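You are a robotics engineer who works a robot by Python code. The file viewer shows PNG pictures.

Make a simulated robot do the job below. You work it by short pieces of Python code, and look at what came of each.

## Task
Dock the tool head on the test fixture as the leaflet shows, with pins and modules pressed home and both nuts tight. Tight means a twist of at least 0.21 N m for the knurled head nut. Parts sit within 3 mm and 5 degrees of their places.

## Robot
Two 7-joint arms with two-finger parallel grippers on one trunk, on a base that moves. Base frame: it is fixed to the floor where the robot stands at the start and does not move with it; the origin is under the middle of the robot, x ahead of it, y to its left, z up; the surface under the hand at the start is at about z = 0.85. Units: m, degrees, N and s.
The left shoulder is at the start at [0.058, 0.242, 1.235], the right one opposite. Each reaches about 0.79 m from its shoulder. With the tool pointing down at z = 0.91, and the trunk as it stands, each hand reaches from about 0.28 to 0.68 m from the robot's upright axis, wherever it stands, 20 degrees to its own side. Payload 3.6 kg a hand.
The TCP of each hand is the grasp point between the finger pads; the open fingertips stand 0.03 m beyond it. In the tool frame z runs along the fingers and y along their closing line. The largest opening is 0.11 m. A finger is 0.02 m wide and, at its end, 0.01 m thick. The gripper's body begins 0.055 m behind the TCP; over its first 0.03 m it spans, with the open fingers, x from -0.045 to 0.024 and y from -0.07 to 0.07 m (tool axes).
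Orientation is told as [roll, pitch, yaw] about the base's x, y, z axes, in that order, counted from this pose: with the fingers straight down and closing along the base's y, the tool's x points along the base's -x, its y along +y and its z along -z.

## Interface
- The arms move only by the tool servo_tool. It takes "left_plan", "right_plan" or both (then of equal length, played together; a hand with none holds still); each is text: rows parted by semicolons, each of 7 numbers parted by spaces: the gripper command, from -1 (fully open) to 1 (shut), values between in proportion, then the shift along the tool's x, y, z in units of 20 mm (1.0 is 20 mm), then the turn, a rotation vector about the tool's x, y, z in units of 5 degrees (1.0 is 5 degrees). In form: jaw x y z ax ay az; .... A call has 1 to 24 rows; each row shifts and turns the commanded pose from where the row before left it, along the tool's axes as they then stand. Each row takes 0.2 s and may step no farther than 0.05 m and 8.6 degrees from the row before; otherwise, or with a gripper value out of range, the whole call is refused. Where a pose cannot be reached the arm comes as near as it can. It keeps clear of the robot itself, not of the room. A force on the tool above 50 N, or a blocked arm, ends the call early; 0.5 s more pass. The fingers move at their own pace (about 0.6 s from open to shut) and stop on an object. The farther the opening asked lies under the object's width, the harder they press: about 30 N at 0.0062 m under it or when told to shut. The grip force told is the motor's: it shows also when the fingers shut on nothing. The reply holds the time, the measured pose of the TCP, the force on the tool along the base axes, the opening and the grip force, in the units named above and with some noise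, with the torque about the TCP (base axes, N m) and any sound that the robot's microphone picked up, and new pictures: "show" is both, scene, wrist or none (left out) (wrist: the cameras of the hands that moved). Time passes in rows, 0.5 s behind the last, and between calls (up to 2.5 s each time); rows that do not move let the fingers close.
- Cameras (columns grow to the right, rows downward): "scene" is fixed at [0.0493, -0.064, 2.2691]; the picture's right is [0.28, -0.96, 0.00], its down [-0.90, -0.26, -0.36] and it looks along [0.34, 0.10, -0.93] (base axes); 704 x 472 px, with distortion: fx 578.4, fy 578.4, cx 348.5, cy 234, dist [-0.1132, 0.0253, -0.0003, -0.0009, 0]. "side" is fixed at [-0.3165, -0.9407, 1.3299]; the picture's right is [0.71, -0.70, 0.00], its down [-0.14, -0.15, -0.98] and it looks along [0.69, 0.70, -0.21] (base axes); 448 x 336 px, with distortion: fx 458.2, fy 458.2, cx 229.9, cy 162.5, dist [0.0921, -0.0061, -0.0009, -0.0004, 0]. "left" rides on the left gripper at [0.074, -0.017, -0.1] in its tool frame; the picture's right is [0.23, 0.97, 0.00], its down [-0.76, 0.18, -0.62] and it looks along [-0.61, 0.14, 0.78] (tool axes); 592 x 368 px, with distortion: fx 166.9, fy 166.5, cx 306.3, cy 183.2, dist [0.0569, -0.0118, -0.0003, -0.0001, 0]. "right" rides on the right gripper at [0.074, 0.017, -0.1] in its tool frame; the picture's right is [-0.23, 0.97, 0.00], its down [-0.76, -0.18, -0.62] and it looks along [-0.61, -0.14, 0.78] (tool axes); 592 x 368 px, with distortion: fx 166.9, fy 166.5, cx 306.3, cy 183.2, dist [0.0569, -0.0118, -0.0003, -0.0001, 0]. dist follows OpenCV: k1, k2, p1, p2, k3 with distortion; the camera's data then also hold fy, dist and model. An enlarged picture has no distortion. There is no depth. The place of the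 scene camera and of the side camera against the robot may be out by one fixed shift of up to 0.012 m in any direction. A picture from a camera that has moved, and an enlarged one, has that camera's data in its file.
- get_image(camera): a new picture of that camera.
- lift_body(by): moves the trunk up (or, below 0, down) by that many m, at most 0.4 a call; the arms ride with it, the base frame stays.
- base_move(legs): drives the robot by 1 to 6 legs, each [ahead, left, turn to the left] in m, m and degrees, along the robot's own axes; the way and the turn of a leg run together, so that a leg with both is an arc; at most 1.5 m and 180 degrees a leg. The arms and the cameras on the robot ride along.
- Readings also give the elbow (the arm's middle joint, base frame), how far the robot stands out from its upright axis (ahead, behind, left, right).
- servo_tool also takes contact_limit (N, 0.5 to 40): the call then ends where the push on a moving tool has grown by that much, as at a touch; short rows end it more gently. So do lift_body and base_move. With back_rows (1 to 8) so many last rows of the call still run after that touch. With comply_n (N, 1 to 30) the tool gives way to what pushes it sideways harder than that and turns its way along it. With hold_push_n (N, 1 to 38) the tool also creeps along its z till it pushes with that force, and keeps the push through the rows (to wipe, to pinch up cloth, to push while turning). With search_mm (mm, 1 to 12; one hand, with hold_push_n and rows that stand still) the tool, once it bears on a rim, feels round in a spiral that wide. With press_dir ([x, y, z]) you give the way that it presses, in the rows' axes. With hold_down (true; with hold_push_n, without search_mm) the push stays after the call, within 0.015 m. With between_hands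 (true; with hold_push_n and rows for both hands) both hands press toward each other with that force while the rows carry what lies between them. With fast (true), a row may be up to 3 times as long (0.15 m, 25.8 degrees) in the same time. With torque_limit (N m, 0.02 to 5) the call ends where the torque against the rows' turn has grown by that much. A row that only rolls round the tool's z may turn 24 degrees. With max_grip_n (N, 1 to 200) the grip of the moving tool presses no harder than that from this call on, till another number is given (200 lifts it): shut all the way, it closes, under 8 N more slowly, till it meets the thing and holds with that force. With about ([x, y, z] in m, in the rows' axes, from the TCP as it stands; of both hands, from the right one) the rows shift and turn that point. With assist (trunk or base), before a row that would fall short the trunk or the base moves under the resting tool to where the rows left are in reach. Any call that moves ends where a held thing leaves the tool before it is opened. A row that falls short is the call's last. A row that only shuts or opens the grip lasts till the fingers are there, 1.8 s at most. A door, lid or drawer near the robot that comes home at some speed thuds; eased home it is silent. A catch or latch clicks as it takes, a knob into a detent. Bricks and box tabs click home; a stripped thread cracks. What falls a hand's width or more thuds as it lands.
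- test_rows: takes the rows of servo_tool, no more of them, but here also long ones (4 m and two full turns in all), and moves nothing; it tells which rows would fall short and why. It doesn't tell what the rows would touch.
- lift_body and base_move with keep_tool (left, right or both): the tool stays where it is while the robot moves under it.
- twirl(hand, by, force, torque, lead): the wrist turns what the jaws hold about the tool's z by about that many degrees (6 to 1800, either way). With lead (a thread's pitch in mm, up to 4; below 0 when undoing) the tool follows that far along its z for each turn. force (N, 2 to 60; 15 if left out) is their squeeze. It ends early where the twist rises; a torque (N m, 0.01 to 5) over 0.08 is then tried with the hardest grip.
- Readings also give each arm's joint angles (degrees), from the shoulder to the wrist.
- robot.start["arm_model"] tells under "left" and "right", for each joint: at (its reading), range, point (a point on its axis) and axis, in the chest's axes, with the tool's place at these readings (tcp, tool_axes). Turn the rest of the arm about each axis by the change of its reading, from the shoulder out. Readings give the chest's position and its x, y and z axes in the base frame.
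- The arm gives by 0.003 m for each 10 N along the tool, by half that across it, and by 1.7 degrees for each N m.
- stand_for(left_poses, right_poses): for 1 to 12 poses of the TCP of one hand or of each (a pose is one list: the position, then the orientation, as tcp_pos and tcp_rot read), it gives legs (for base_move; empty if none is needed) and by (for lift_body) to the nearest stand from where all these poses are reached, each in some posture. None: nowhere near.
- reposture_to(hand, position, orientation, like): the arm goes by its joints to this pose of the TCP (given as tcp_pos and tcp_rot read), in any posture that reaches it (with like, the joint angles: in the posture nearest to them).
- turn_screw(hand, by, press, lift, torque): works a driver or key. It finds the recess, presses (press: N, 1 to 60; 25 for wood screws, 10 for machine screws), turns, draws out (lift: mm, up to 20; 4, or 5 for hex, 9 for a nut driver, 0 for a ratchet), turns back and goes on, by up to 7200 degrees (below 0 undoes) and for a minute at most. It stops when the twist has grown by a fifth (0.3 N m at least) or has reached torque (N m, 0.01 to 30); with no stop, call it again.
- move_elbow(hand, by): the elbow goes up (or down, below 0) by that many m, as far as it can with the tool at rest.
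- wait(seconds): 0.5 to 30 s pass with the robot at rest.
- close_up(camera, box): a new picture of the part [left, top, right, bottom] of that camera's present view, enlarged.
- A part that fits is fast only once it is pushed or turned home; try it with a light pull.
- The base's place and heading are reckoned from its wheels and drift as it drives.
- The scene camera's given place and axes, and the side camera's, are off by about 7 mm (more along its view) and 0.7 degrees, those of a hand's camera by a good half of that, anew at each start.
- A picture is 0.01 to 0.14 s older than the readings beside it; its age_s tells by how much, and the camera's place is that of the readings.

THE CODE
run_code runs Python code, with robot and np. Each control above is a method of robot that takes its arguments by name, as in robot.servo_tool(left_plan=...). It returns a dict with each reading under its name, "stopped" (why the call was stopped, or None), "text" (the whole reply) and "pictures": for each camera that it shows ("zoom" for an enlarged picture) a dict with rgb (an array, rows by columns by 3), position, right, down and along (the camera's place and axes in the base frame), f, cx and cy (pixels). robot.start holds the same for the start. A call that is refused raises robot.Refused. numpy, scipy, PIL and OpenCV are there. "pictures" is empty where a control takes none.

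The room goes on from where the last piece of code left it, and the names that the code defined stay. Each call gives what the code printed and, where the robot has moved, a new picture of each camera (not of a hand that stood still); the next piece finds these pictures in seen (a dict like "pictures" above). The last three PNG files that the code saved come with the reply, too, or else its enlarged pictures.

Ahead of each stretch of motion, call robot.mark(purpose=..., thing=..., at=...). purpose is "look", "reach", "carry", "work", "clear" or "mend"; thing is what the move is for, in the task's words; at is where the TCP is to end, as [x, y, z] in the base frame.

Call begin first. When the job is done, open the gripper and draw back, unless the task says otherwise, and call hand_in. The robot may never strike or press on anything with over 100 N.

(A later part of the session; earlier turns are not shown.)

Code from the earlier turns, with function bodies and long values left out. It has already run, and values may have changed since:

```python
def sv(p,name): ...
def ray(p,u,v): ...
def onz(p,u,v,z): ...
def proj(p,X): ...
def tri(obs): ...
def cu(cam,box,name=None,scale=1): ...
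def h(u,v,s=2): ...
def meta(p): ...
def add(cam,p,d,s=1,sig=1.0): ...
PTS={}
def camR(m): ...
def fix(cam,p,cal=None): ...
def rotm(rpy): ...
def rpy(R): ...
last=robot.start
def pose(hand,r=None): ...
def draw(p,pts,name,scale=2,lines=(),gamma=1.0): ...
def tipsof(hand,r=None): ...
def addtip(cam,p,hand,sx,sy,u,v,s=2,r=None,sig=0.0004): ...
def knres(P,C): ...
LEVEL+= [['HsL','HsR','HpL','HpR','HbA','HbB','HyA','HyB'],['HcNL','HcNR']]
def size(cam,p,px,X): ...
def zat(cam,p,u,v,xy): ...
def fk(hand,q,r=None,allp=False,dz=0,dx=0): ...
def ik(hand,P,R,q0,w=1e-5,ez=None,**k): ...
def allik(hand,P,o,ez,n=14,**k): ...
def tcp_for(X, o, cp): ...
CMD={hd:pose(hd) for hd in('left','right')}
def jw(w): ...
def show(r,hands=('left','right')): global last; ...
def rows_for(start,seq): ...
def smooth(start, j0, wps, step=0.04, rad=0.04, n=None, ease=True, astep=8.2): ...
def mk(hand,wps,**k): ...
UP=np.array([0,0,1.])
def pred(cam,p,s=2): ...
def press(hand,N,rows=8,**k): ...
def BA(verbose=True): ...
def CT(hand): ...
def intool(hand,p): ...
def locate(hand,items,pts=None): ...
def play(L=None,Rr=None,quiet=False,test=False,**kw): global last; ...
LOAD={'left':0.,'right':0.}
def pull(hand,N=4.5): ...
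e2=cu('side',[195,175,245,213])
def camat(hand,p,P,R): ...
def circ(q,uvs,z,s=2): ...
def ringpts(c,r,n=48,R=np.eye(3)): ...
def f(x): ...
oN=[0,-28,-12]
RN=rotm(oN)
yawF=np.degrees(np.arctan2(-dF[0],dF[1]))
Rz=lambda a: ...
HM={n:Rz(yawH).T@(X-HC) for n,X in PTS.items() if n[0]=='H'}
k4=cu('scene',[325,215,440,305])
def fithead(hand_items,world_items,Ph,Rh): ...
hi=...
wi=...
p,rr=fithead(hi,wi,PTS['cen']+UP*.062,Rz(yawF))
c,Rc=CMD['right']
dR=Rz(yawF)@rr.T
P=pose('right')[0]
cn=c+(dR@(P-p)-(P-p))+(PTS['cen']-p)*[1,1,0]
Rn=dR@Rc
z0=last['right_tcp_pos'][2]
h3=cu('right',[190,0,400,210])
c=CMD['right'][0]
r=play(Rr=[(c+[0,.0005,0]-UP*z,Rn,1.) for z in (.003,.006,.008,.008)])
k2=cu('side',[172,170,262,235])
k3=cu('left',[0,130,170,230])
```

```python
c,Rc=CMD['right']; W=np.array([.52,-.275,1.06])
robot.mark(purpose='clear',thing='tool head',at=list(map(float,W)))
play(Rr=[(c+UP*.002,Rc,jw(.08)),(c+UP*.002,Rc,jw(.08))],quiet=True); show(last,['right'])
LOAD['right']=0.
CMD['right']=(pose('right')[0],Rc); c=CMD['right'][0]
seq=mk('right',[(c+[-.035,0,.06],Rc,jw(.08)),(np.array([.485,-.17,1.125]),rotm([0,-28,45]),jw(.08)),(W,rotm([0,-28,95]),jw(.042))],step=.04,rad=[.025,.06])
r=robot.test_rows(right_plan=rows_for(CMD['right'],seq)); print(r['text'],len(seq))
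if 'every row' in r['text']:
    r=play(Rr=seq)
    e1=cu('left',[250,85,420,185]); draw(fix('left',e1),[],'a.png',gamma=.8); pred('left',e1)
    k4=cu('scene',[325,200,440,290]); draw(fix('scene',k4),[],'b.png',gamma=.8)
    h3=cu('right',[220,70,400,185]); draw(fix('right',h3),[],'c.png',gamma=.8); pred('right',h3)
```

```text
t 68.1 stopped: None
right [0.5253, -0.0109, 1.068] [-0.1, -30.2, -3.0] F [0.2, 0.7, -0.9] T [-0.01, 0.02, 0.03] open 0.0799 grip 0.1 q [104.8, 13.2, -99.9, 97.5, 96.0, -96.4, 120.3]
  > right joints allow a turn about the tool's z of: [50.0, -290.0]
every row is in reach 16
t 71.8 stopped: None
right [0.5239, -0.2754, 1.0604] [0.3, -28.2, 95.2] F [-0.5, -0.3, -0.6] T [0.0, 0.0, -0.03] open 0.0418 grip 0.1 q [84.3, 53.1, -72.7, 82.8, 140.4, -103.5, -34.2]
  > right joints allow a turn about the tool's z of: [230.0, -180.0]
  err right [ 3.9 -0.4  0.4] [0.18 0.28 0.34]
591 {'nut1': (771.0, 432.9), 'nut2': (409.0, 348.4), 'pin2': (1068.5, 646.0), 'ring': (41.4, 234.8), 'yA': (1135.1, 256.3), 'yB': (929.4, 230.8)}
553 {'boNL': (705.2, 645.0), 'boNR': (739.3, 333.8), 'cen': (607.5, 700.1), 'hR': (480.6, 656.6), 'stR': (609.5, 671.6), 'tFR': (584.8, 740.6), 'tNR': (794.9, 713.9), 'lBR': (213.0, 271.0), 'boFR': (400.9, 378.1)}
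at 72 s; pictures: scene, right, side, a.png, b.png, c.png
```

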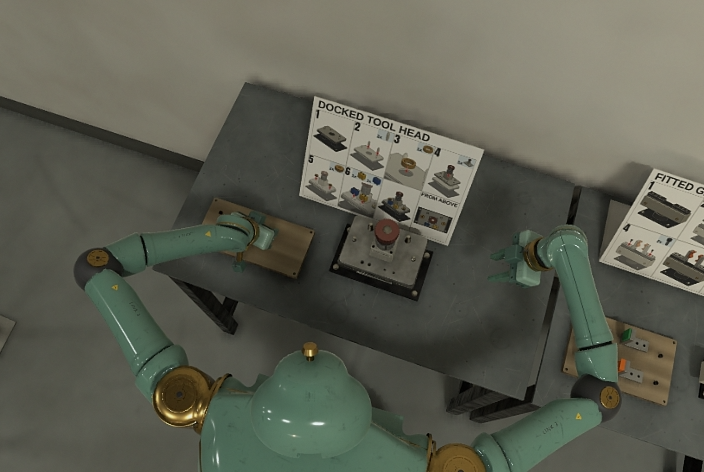

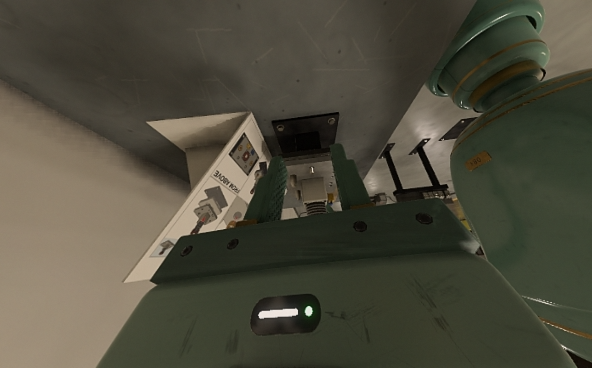

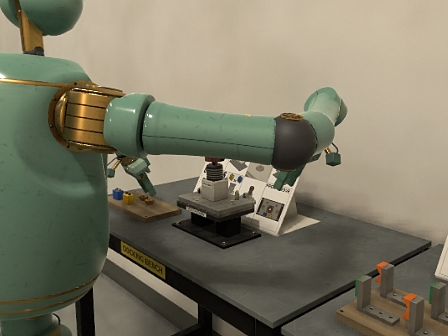

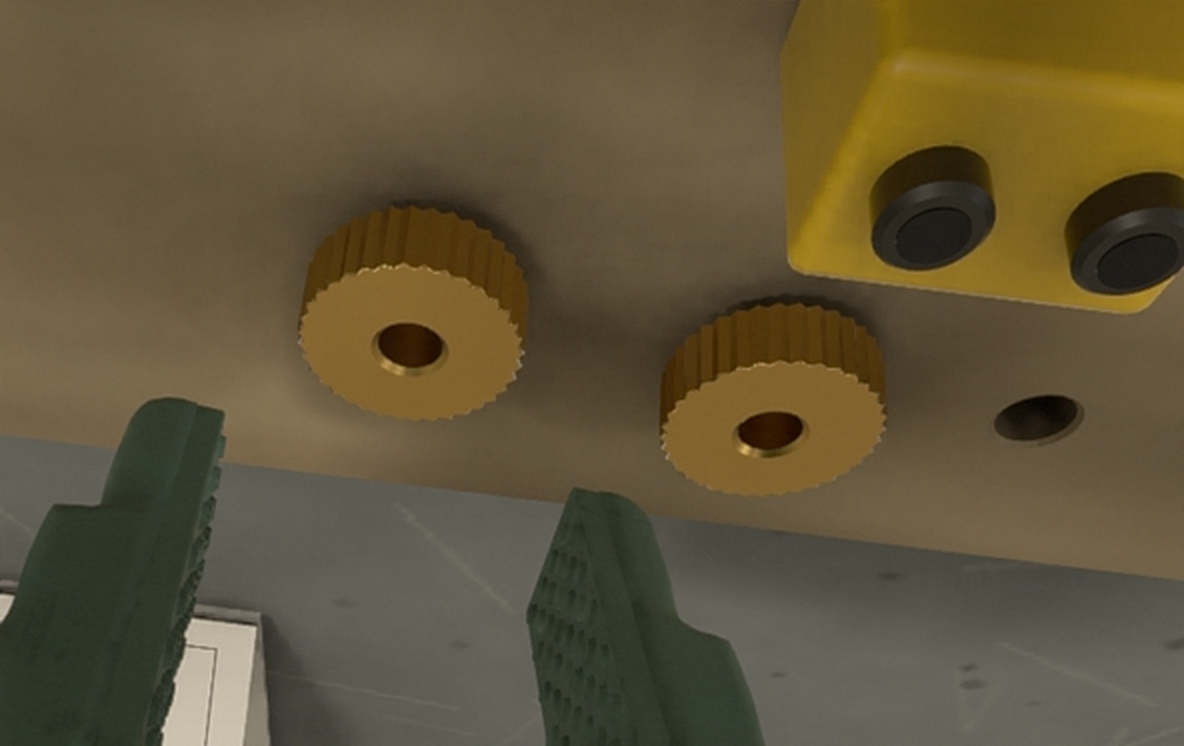

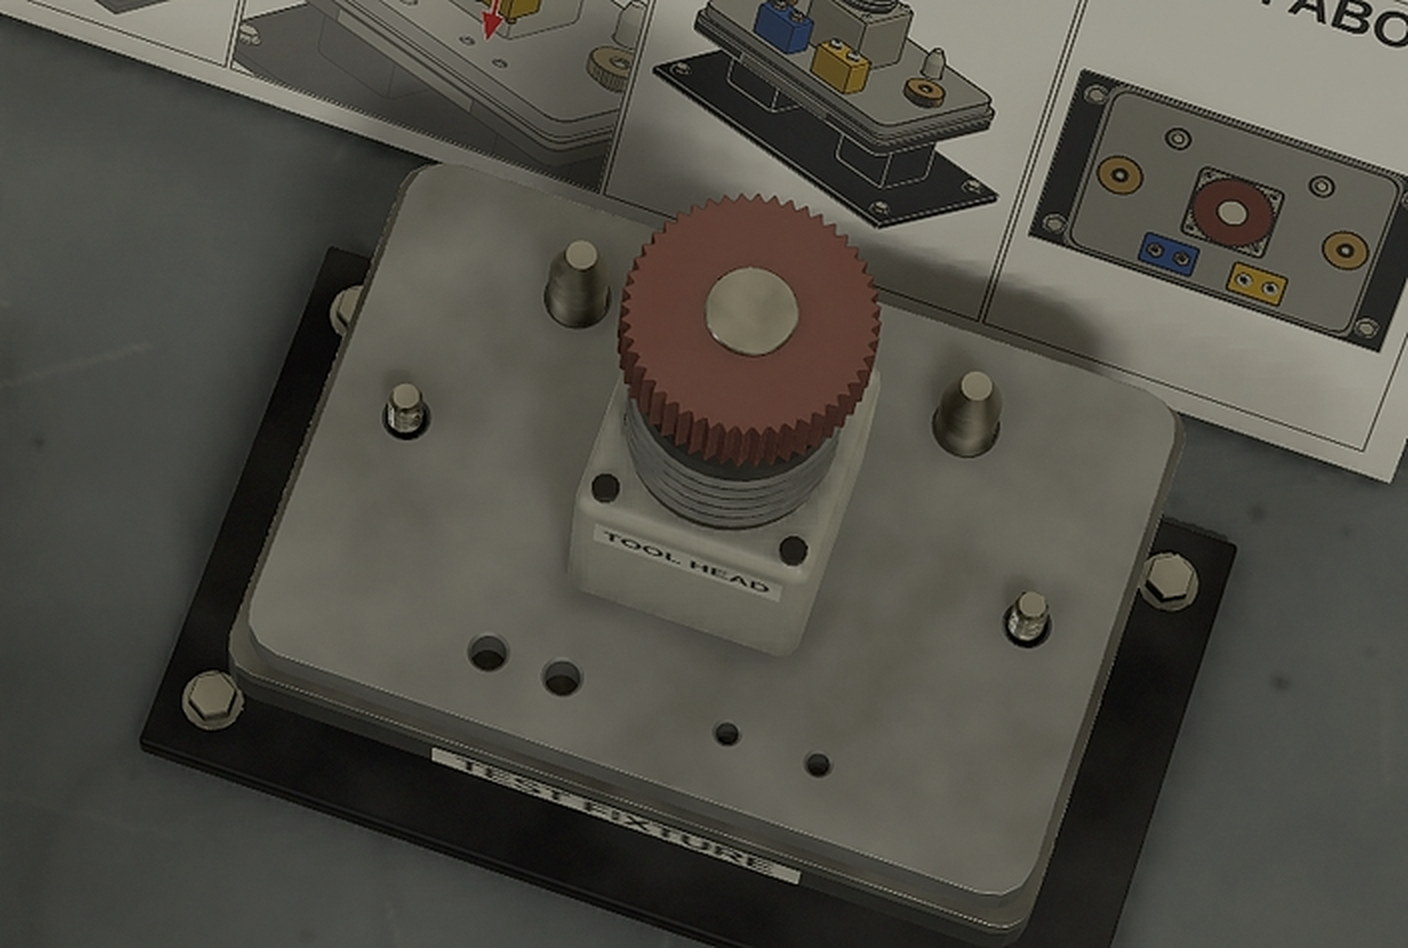

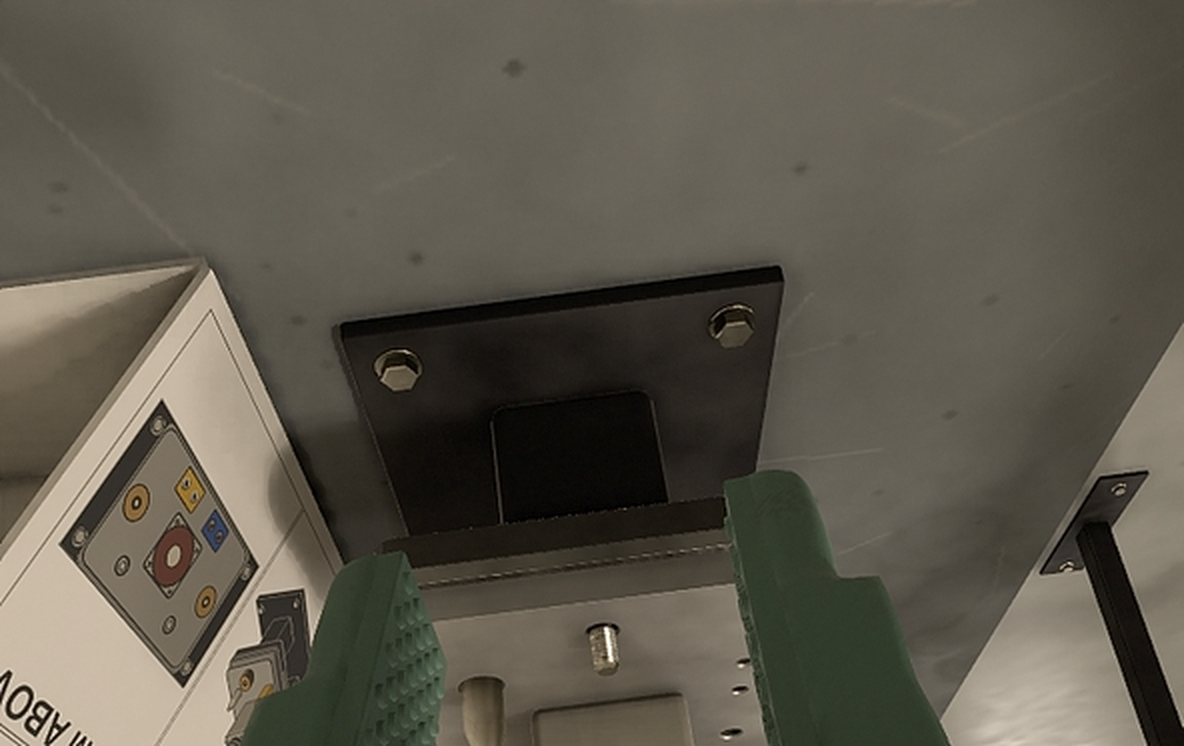

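```python
add('scene',k4,dict(DbA=(488.5,653),DbB=(561.5,678),DyA=(727,734),DyB=(818.5,765),pL=(581.5,255),pR=(977,386.5),stL=(406.5,396.5),stR=(1033,605),DcNL=(605.5,487.5),DcNR=(793.5,550)),2)
add('side',k2,dict(DbA=(210.5,296),DbB=(248,309),DyA=(336,341.5),DyB=(386.5,359),DcNL=(316,89),DcNR=(414,118)),2)
add('side',e2,dict(pL=(369,157),pR=(744.5,272)),2)
add('right',h3,dict(stR=(605.5,668),boNR=(734.5,332),boFR=(399.5,375.5)),2)
dd=dict(nut2=(410,349),nut1=(771,434),yB=(933,234),yA=(1138.5,259.5)); add('left',e1,dd,2)
LEVEL+=[['DbA','DbB','DyA','DyB'],['pL','pR'],['DcNL','DcNR']]
BA(['nut1','nut2','cen','stL','stR','pL','pR','DbA','DbB','DyA','DyB','bA','bB','yA','yB','tFL'])
def boxpts(x0,x1,y0,y1,z0,z1,st=.003):
    g=np.stack(np.meshgrid(*[np.linspace(a,b,int((b-a)/st)+2) for a,b in((x0,x1),(y0,y1),(z0,z1))]),-1).reshape(-1,3); return g
BODY=np.vstack([boxpts(-.045,.024,-.07,.07,-.085,-.055),boxpts(-.05,.04,-.07,.07,-.14,-.085,.005)])
def clear(P,R,w):
    C=PTS['cen']+UP*.012; out=[]
    fing=np.vstack([boxpts(-.01,.01,w/2,w/2+.01,0,.031,.002),boxpts(-.011,.011,w/2,w/2+.017,-.055,.005,.002)]); fing=np.vstack([fing,fing*[1,-1,1]])
    for G in(BODY,fing):
        X=(P+G@R.T-C)@Rz(yawF)
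        def cyl(cx,cy,r,z0,z1):
            a=np.hypot(X[:,0]-cx,X[:,1]-cy)-r; b=np.maximum(z0-X[:,2],X[:,2]-z1)
            return (np.hypot(np.maximum(a,0),np.maximum(b,0))+np.minimum(np.maximum(a,b),0)).min()
        d=np.abs(X-[0,0,.03])-[.027,.027,.03]; blk=(np.linalg.norm(np.maximum(d,0),axis=1)+np.minimum(d.max(1),0)).min()
        out+=[min(cyl(0,0,.0286,.111,.134),cyl(0,0,.0245,.058,.105),blk),min(cyl(.042,s*.048,.007,0,.026) for s in(1,-1))]
    return (np.array(out+[X[:,2].min()])*1000).round(1)
cpN=np.array([.003,0,.0275])
for y in (-10,-20,-25,-30,-40,-90,-120,-130,-140,-150,-160):
    o=[0,-28,y]; print(y,[clear(tcp_for([*PTS['stL'][:2],z],o,cpN),rotm(o),.04) for z in(.9555,.97)])
P,R=locate('left',[(e1,dd)]); CMD['left']=(P,RN)
GN=tcp_for(PTS['nut2']-UP*.005,oN,cpN)
robot.mark(purpose='reach',thing='first nut',at=list(map(float,GN)))
seq=[(np.r_[P[:2]+(GN-P)[:2]*min(1,t*4),P[2]+(GN-P)[2]*t],RN,jw(.040)) for t in (.15,.45,.75,.94,1)]
r=play(seq)
e1=cu('left',[250,95,420,195]); draw(fix('left',e1),[],'a.png',gamma=.8); pred('left',e1)
k1=cu('side',[130,180,180,217]); draw(fix('side',k1),[],'b.png',gamma=.8)
```

```text
scene [-7.7 -4.8 -5.3] [ 0.3   0.08 -0.11]
side [-6.5  7.2 -2.9] [-0.29 -0.17  0.07]
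left [ 1.1  0.9 -0.5] [ 0.16  0.34 -0.1 ]
right [-0.1 -3.1 -1.6] [-0.32 -0.65  0.11]
left [0.2506 0.4409 1.3464] [ 0.1 -0.2 -0.6] [ 0.09  0.03 -0.04]
left [0.3909 0.3026 0.9862] [ 0.  -0.4  0.2] [-0.02  0.05 -0.03]
left [0.4317 0.377  1.0223] [ 0.4  0.6 -0.4] [-0.09  0.07 -0.01]
left [0.4353 0.4268 1.0554] [-0.6 -0.4  0. ] [-0.02 -0.08  0.  ]
left [0.4374 0.4264 0.9781] [ 0.4  0.1 -0.9] [ 0.02 -0.07  0.05]
left [0.4447 0.1977 1.0338] [0.5 0.  0.1] [ 0.    0.04 -0.01]
left [ 0.4542 -0.0128  1.0788] [-0.6  0.6 -0.5] [-0.02 -0.02 -0.05]
left [ 0.4731 -0.0315  1.0692] [-1.3 -0.4 -0.9] [ 0.07 -0.13  0.1 ]
left [0.4742 0.052  1.0713] [-1.8 -0.6  0.8] [ 0.04  0.05 -0.02]
right [0.2741 0.0548 1.292 ] [ 1.1 -0.   0.3] [-0.01  0.01 -0.01]
right [ 0.5172 -0.3884  1.1132] [ 0.5  0.5 -0.6] [-0.03  0.04 -0.01]
right [ 0.5797 -0.3354  1.0384] [ 0.2  1.8 -0.1] [-0.06 -0.05  0.02]
right [ 0.58   -0.3349  1.1149] [0.4 0.7 0.1] [-0.06 -0.   -0.01]
DbA [0.4834 0.033  0.9455] res [0.1 0.1]
DbB [0.4823 0.0152 0.9455] res [0.1 0.3]
DyA [ 0.4799 -0.025   0.9455] res [0.2 0.3]
DyB [ 0.4787 -0.047   0.9455] res [0.4 0.5]
bA [0.473  0.43   0.9021] res [0.3 0.3 0.3 0.5 0.2 0.1]
bB [0.4719 0.4119 0.9021] res [0.7 0.6 0.2 0.1 0.2 0.2 0.3]
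cen [ 0.5292 -0.0084  0.9332] res [0.8 0.6 0.3 0.3]
nut1 [0.5242 0.3444 0.8798] res [0.2 0.4 0.1 0.9 0.2 0.6 0.3 0.  0.3]
nut2 [0.5132 0.294  0.8798] res [0.4 0.2 0.2 0.2 0.1 0.1]
pL [0.5744 0.037  0.9713] res [0.3 0.3]
pR [ 0.5683 -0.059   0.9713] res [0.5 0.4]
stL [0.5339 0.0673 0.9589] res [1.  0.6 0.1 0.6 0.1 0.3]
stR [ 0.5251 -0.0844  0.9589] res [1.2 0.2 0.  0.2 0.7 0.3 0.2 0.4 0.2]
tFL [0.5674 0.4628 0.865 ] res [0.5 0.7 0.5 0.1 0.3]
yA [0.4689 0.3598 0.9018] res [0.5 0.9 0.1 0.9 0.1 0.1]
yB [0.4678 0.3417 0.9018] res [0.3 0.8 0.9 0.8 0.2 0.2]
cost 71.86815356260732 174
-10 [array([-11.4,  86.4,  11.9,  24.6,   4. ]), array([-11.4,  99.2,  11.9,  24.7,  18.5])]
-20 [array([-4.3, 87.9, 12.9, 28.3,  4. ]), array([ -9.2, 100.7,  12.9,  28.4,  18.5])]
-25 [array([-0.6, 88.4, 13.8, 30.2,  4. ]), array([ -4.4, 101.3,  13.8,  30.3,  18.5])]
-30 [array([ 4.1, 88.8, 15. , 32.3,  4. ]), array([  1.6, 101.6,  15. ,  32.3,  18.5])]
-40 [array([13.9, 88.9, 17. , 33.9,  4. ]), array([ 12.9, 101.7,  17. ,  34. ,  18.5])]
-90 [array([43.8, 79.6, 34.1, 12.9,  4. ]), array([43.5, 92.4, 34.1, 13. , 18.5])]
-120 [array([36. , 68.3, 23.7, 12. ,  4. ]), array([35.7, 81.1, 23.7, 12.9, 18.5])]
-130 [array([29.2, 64.2, 20.4,  9.1,  4. ]), array([28.7, 77. , 20.4, 13.2, 18.5])]
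-140 [array([20.7, 60.1, 18.1,  5.8,  4. ]), array([20. , 72.9, 18.1, 12.1, 18.5])]
-150 [array([11. , 56.2, 16.6,  2.5,  4. ]), array([ 9.6, 69. , 16.6, 12.2, 18.5])]
-160 [array([ 0.7, 52.6, 14.2,  3.8,  4. ]), array([-2. , 66. , 14.2, 14.1, 18.5])]
located [0.5028 0.2964 0.9306] [ -0.03 -27.99 -11.95] vs reading [-1.6  1.9 -1.8] vs cmd [ 0.8  0.2 -3.4] res [ 0.1  0.6  0.6  0.1 -0.2 -0.2 -0.1 -0.4]
t 73.2 stopped: None
left [0.5043, 0.2943, 0.903] [-0.1, -27.9, -12.0] F [-0.5, 0.1, 0.8] T [0.01, -0.03, 0.0] open 0.0389 grip 0.0 q [91.4, 59.6, -114.8, 108.2, 65.7, -51.6, 69.1]
  > left joints allow a turn about the tool's z of: [250.0, -110.0]
  err left [ 1.1 -1.9  2.5] [-0.07  0.12 -0.05]
591 {'nut1': (784.9, 538.3), 'nut2': (392.8, 455.5), 'yB': (976.6, 424.2)}
at 73 s; pictures: scene, left, side, a.png, b.png
```

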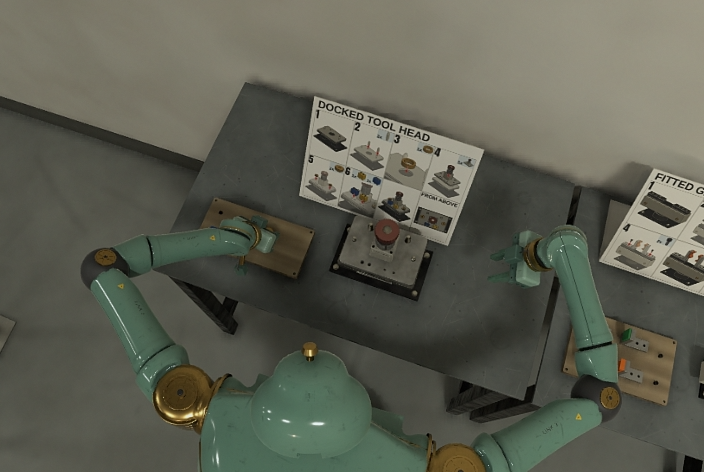

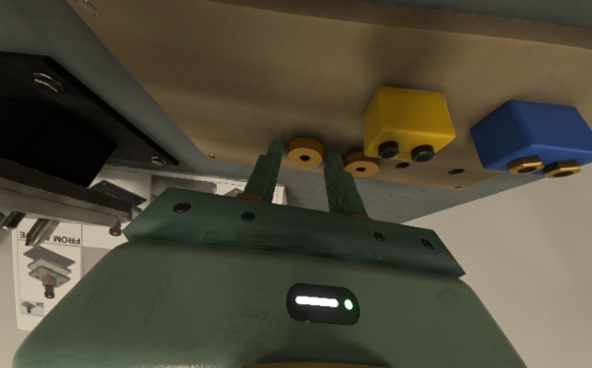

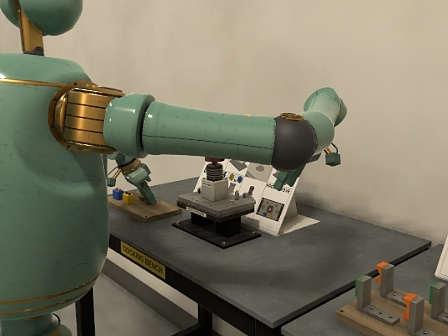

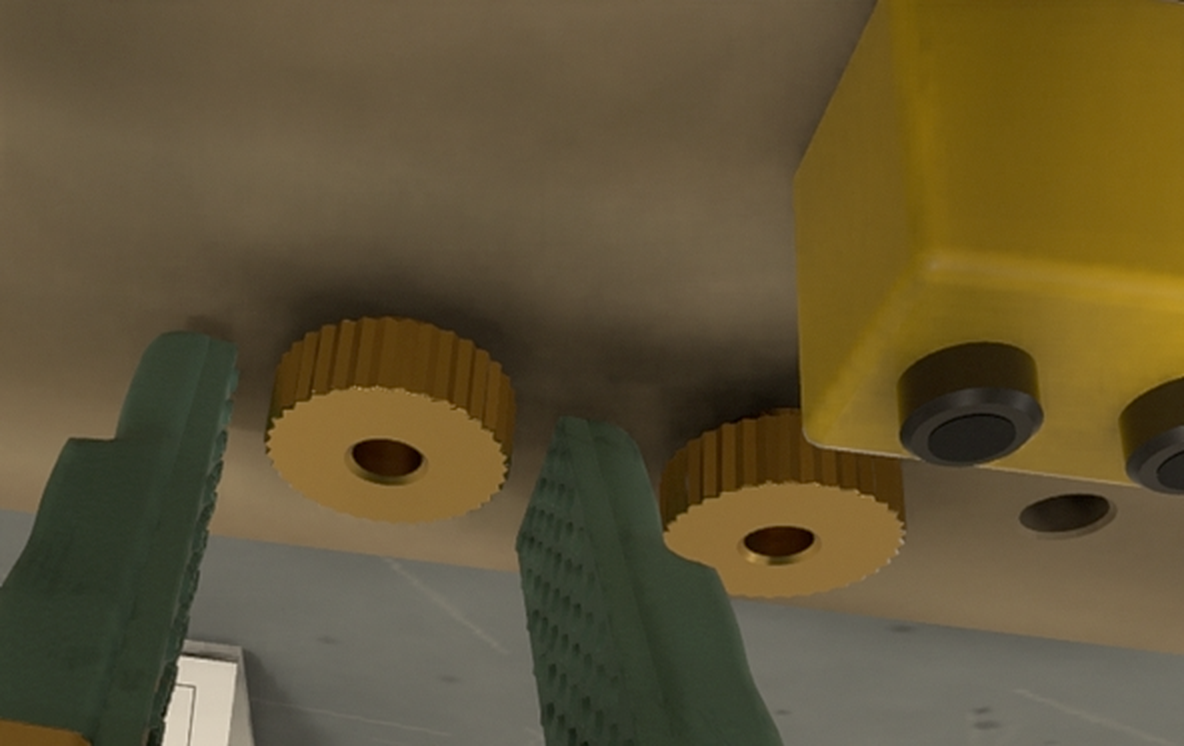

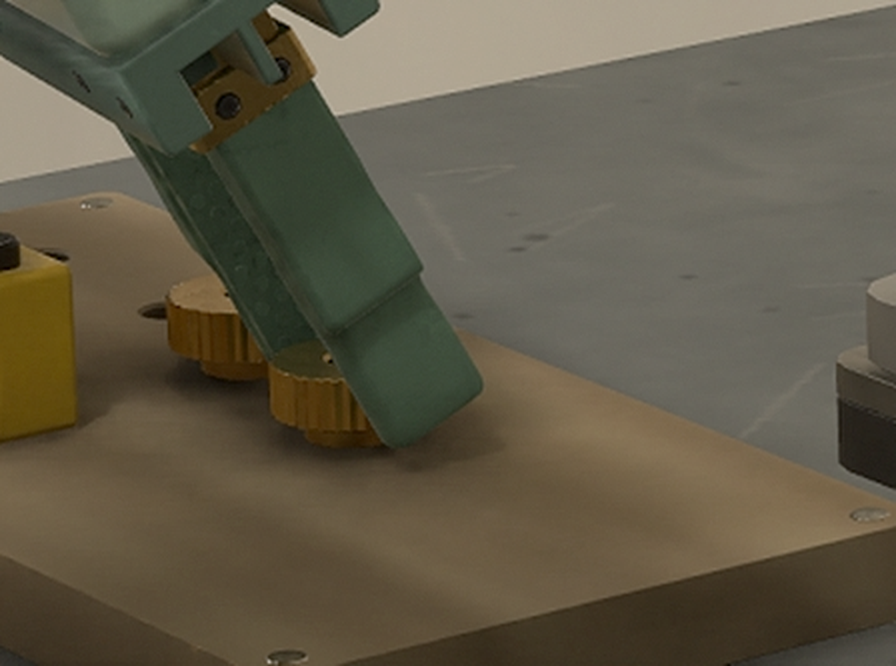

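```python
dd=dict(nut2=(386,461.5),nut1=(779,545),yB=(971.5,438)); P,R=locate('left',[(e1,dd)])
print(R.T@(PTS['nut2']-UP*.005-P))
CMD['left']=(P,RN)
r=play([(GN,RN,jw(.04)),(GN,RN,1.)])
e1=cu('left',[250,95,420,195]); draw(fix('left',e1),[],'a.png',gamma=.8); pred('left',e1)
e0=cu('left',[265,120,345,180]); draw(fix('left',e0),[],'b.png',gamma=.8)
```

```text
located [0.5041 0.2964 0.9014] [ -0.1  -28.03 -11.84] vs reading [-0.2  2.1 -1.6] vs cmd [0.9 0.2 0.9] res [ 0.1  0.7  0.9  0.3 -0.5 -0.7]
[ 0.0041 -0.0004  0.0279]
t 73.8 stopped: None
left [0.5036, 0.295, 0.901] [0.0, -27.9, -12.0] F [1.1, 0.2, 1.2] T [0.01, 0.01, -0.03] open 0.0283 grip 30.1 q [91.2, 59.6, -114.8, 108.2, 65.4, -51.6, 69.3]
  > left joints allow a turn about the tool's z of: [250.0, -110.0]
  err left [ 0.4 -1.2  0.5] [ 0.02  0.1  -0.  ]
591 {'nut1': (780.6, 544.0), 'nut2': (387.9, 460.7), 'yB': (970.0, 434.4)}
at 74 s; pictures: scene, left, side, a.png, b.png
```

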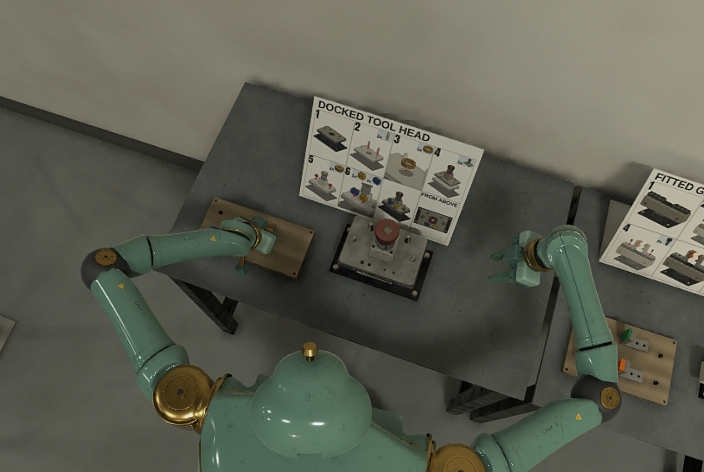

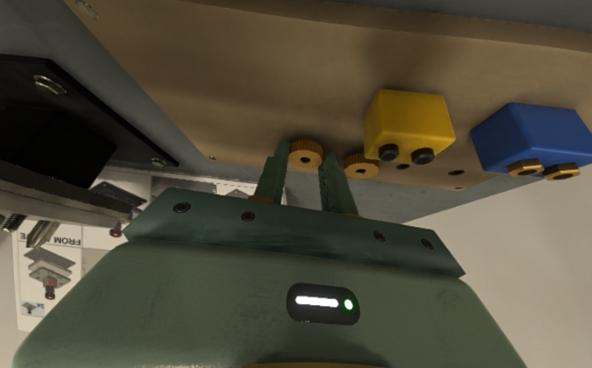

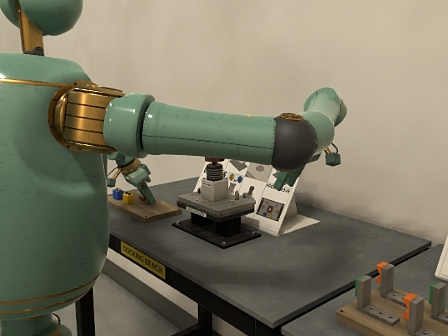

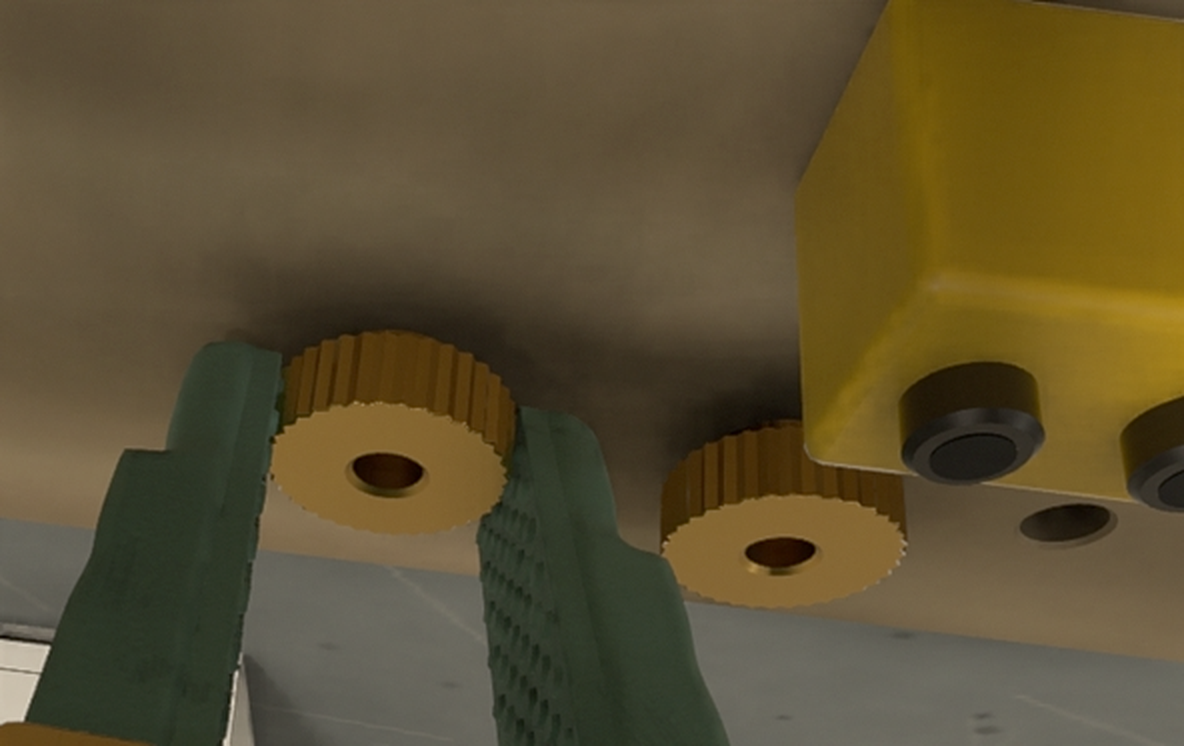

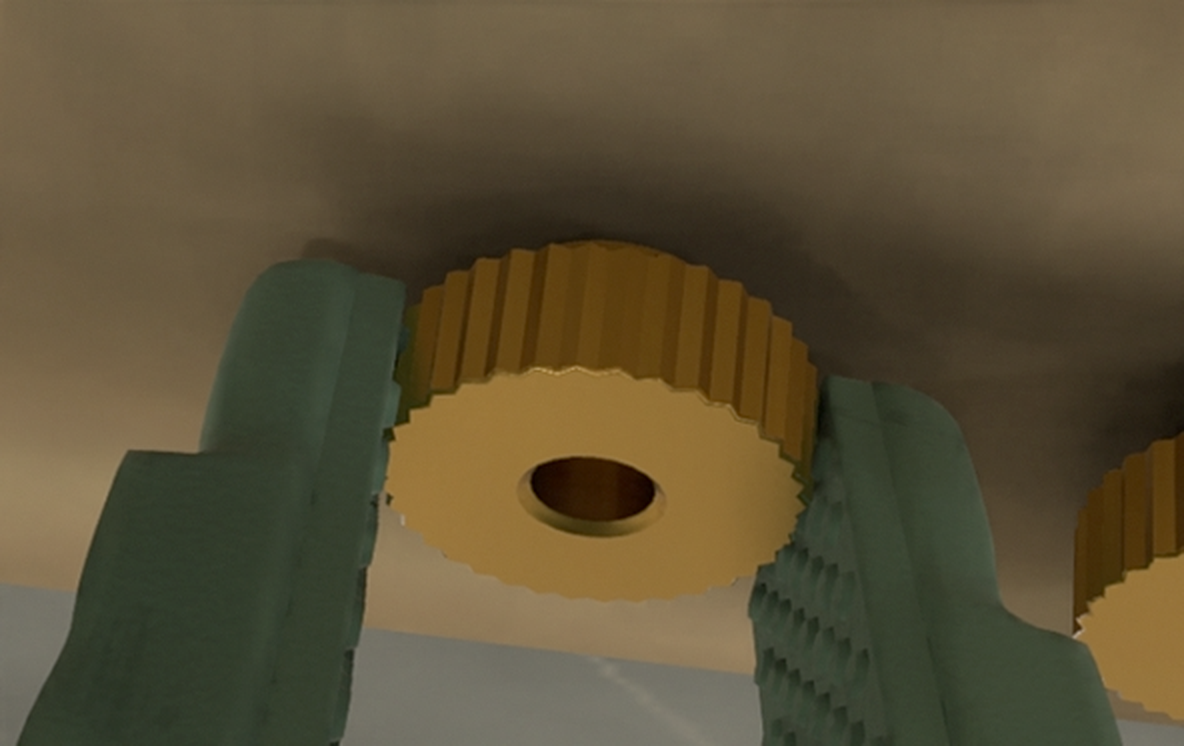

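```python
dd=dict(nut2=(387.5,474.5),nut1=(780,556),yB=(973.5,458)); P,R=locate('left',[(e1,dd)])
nt=R.T@(PTS['nut2']-P); nax=R.T@UP; print(nt,nax)
oS=[0,-28,-38]; RS=rotm(oS)
HS=tcp_for(PTS['stL']+UP*(.015+.006),oS,nt)
c=CMD['left'][0]
sL=[(c+UP*d,RN,1.) for d in(.004,.012,.024)]
sL+=smooth((c+UP*.024,RN),1.,[(np.array([.505,.27,HS[2]+.008]),rotm([0,-28,-24]),1.),(HS+[0,.035,.008],RS,1.),(HS,RS,1.)],step=.04,rad=[.05,.015])
print([clear(s[0],s[1],.03) for s in sL[-5:]])
robot.mark(purpose='carry',thing='first nut',at=list(map(float,HS-UP*.008)))
r=play(sL)
e0=cu('left',[265,120,345,180]); draw(fix('left',e0),[],'a.png',gamma=.7)
e1=cu('left',[170,40,420,215]); draw(fix('left',e1),[],'b.png',gamma=.8); pred('left',e1)
k1=cu('side',[185,181,213,202]); draw(fix('side',k1),[],'c.png',gamma=.7); pred('side',k1)
```

```text
located [0.5033 0.296  0.9   ] [  0.02 -28.05 -11.86] vs reading [-0.3  1.  -1. ] vs cmd [ 0.1 -0.1 -0.5] res [-0.   0.6  0.8  0.6 -0.4 -0.8]
[0.0006 0.0001 0.0226] [-0.4702  0.0003 -0.8826]
[array([108.4, 155. , 136.9, 124.3,  30.9]), array([ 74.1, 138.8, 100.2,  89.7,  30.9]), array([ 41.5, 125.3,  63. ,  58.7,  30.7]), array([ 19.7, 112.8,  35.3,  40.3,  26.3]), array([ 10.6, 105.6,  20.7,  33.1,  22.9])]
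t 76.7 stopped: None
left [0.5261, 0.0697, 1.0036] [-0.1, -28.0, -37.9] F [-0.4, -0.2, -0.1] T [-0.01, -0.02, -0.01] open 0.0283 grip 30.2 q [102.1, 30.9, -109.0, 103.6, 87.9, -59.7, 59.0]
  > left joints allow a turn about the tool's z of: [230.0, -110.0]
  err left [ 0.2 -3.8  3.4] [-0.07  0.05  0.05]
365 {'boNR': (51.9, 137.3), 'cen': (393.4, 381.2), 'hL': (624.1, 448.9), 'hR': (363.5, 493.1), 'stL': (652.0, 408.9), 'stR': (164.7, 501.6), 'HbA': (197.3, 513.7), 'HbB': (189.7, 523.3), 'HcNL': (200.8, 628.4), 'HcNR': (182.4, 643.2), 'HpL': (349.5, 568.2), 'HsL': (301.0, 528.1), 'HsR': (227.0, 592.1), 'HyA': (173.8, 542.8), 'HyB': (166.0, 552.6), 'lBR': (328.0, 446.1), 'boFR': (320.7, 382.2), 'HpR': (297.5, 603.4), 'DbA': (369.4, 213.0), 'DbB': (296.3, 239.2), 'DcNL': (311.1, 583.2), 'DcNR': (154.3, 600.7), 'DyA': (156.1, 289.9), 'DyB': (90.8, 313.8), 'pL': (608.0, 568.6), 'pR': (330.7, 595.5)}
7034 {'stL': (438.1, 244.1), 'DbA': (269.6, 555.1), 'DbB': (384.8, 596.8), 'DcNR': (895.5, 7.0)}
at 77 s; pictures: scene, left, side, a.png, b.png, c.png
```

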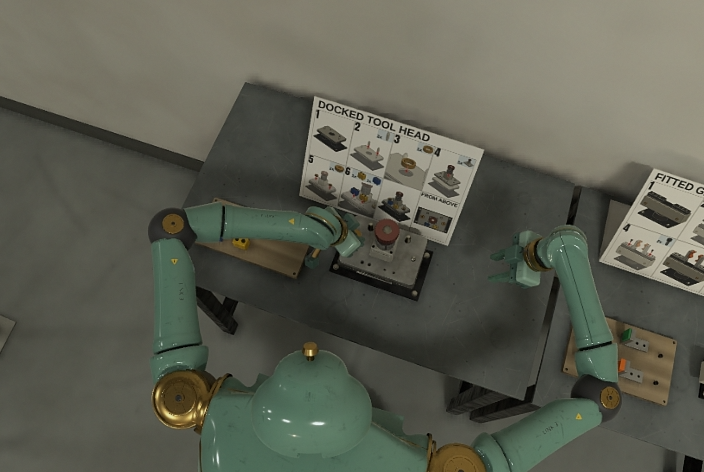

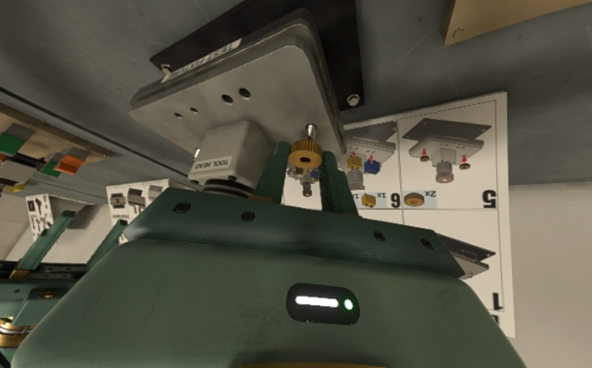

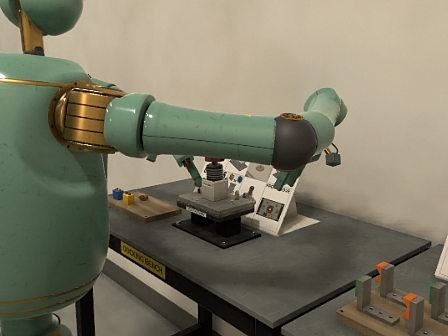

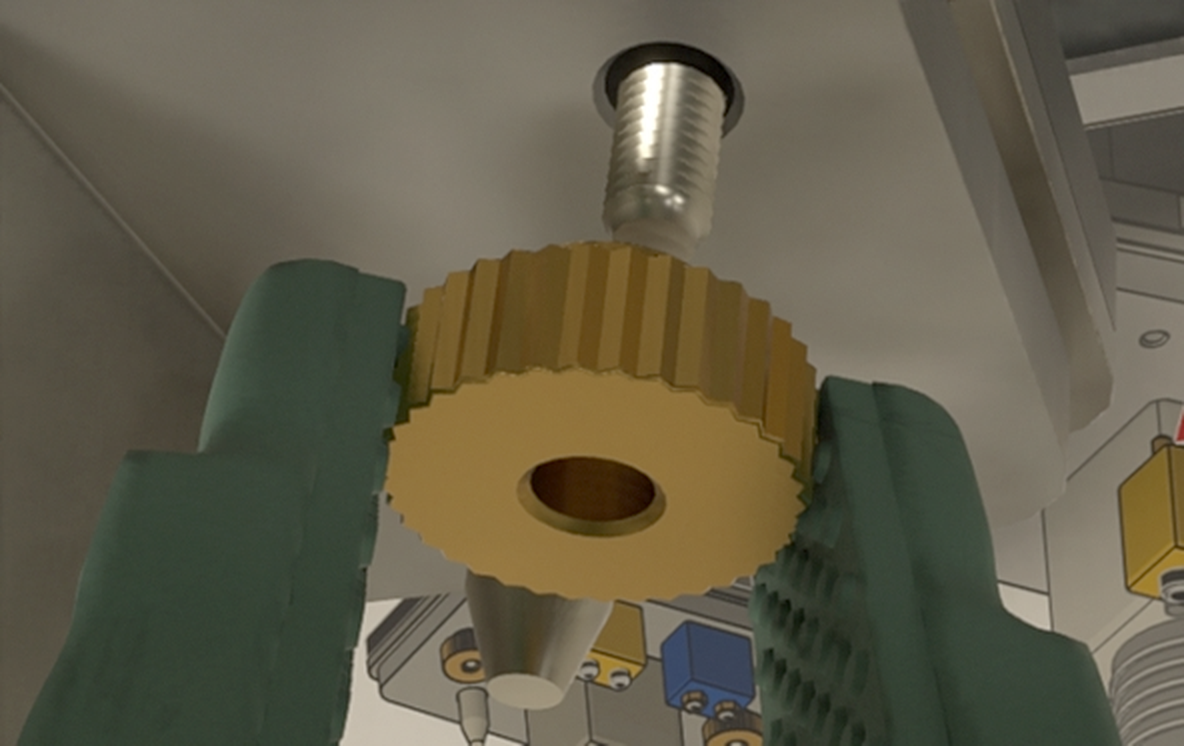

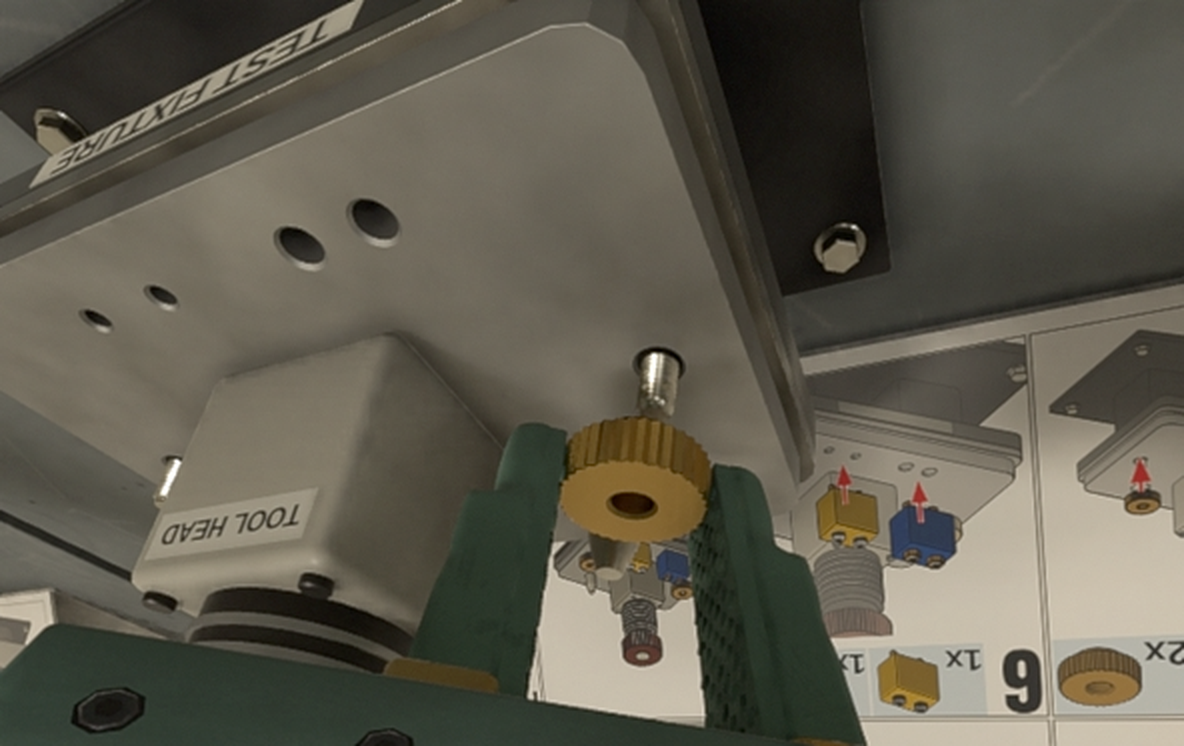

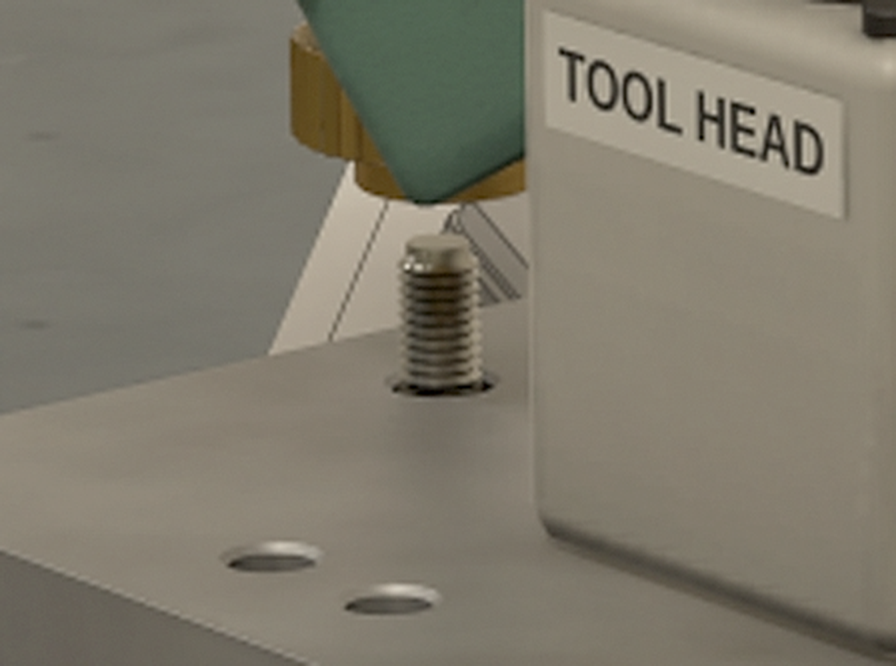

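```python
for n in [n for n in PTS if n[0]=='H' or n in('pin1','pin2','ring')]: pass
def pred(cam,p,s=2):
    q=fix(cam,p); H,W=p['rgb'].shape[:2]; o={}
    for n,X in PTS.items():
        if n[0] in 'Hlh' or n in('pin1','pin2','ring','cen'): continue
        u,v=proj(q,X)
        if 0<u<W and 0<v<H and (X-q['position'])@q['along']>0: o[n]=(round(float((u+.5)*s-.5),1),round(float((v+.5)*s-.5),1))
    print(round(p['f']),o)
PTS['DsL']=np.r_[PTS['stL'][:2],PTS['DbA'][2]]; PTS['DsR']=np.r_[PTS['stR'][:2],PTS['DbA'][2]]
P,R=locate('left',[(e1,dict(DbA=(373.5,222),DbB=(300,247.5),DyA=(160.5,297),DyB=(96,320.5),DcNL=(316,589))),(e0,dict(pL=(525,691),DsL=(669.5,96)))])
X=P+R@nt; d=PTS['stL']-X; print(d*1000,d[:2]@[.71,-.70]*1000, R@nax)
q=camat('left',e0,P,R); circ(q,[(385,478),(810,497),(574,366),(600,603),(440,393),(745,416),(445,560),(745,578)],X[2])
```

```text
located [0.5249 0.0719 1.0017] [ -0.19 -27.86 -37.81] vs reading [-1.2  2.2 -1.9] vs cmd [-1.  -1.6  1.5] res [-0.3  0.1  0.2  0.1 -0.   0.1 -0.5  0.1 -0.9  0.4  0.7 -1.2  0.1  0.6]
[  1.0546   1.5983 -22.4749] -0.37001193003934696 [0.0045 0.0005 1.    ]
circle [0.5328 0.0658 0.0146] [-0.28  0.2   0.15  0.02 -0.25  0.11  0.5  -0.45]
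at 77 s; pictures: none, as the robot has not moved
```

```python
c,Rc=CMD['left']; d=np.array([.0009,.00175,0])
r=play([(c+d-UP*z,Rc,1.) for z in (.003,.0062)])
e0=cu('left',[265,120,345,180]); draw(fix('left',e0),[],'a.png',gamma=.7)
k1=cu('side',[185,181,213,202]); draw(fix('side',k1),[],'c.png',gamma=.7)
```

```text
t 77.4 stopped: None
left [0.5273, 0.0748, 0.9958] [-0.1, -28.1, -38.0] F [-0.7, 0.3, -0.2] T [-0.01, 0.03, 0.02] open 0.0283 grip 29.9 q [101.2, 31.3, -109.2, 103.3, 86.7, -59.0, 58.6]
  > left joints allow a turn about the tool's z of: [230.0, -110.0]
  err left [ 0.5 -0.4  1.8] [-0.13 -0.02 -0.05]
at 77 s; pictures: scene, left, side, a.png, c.png
```

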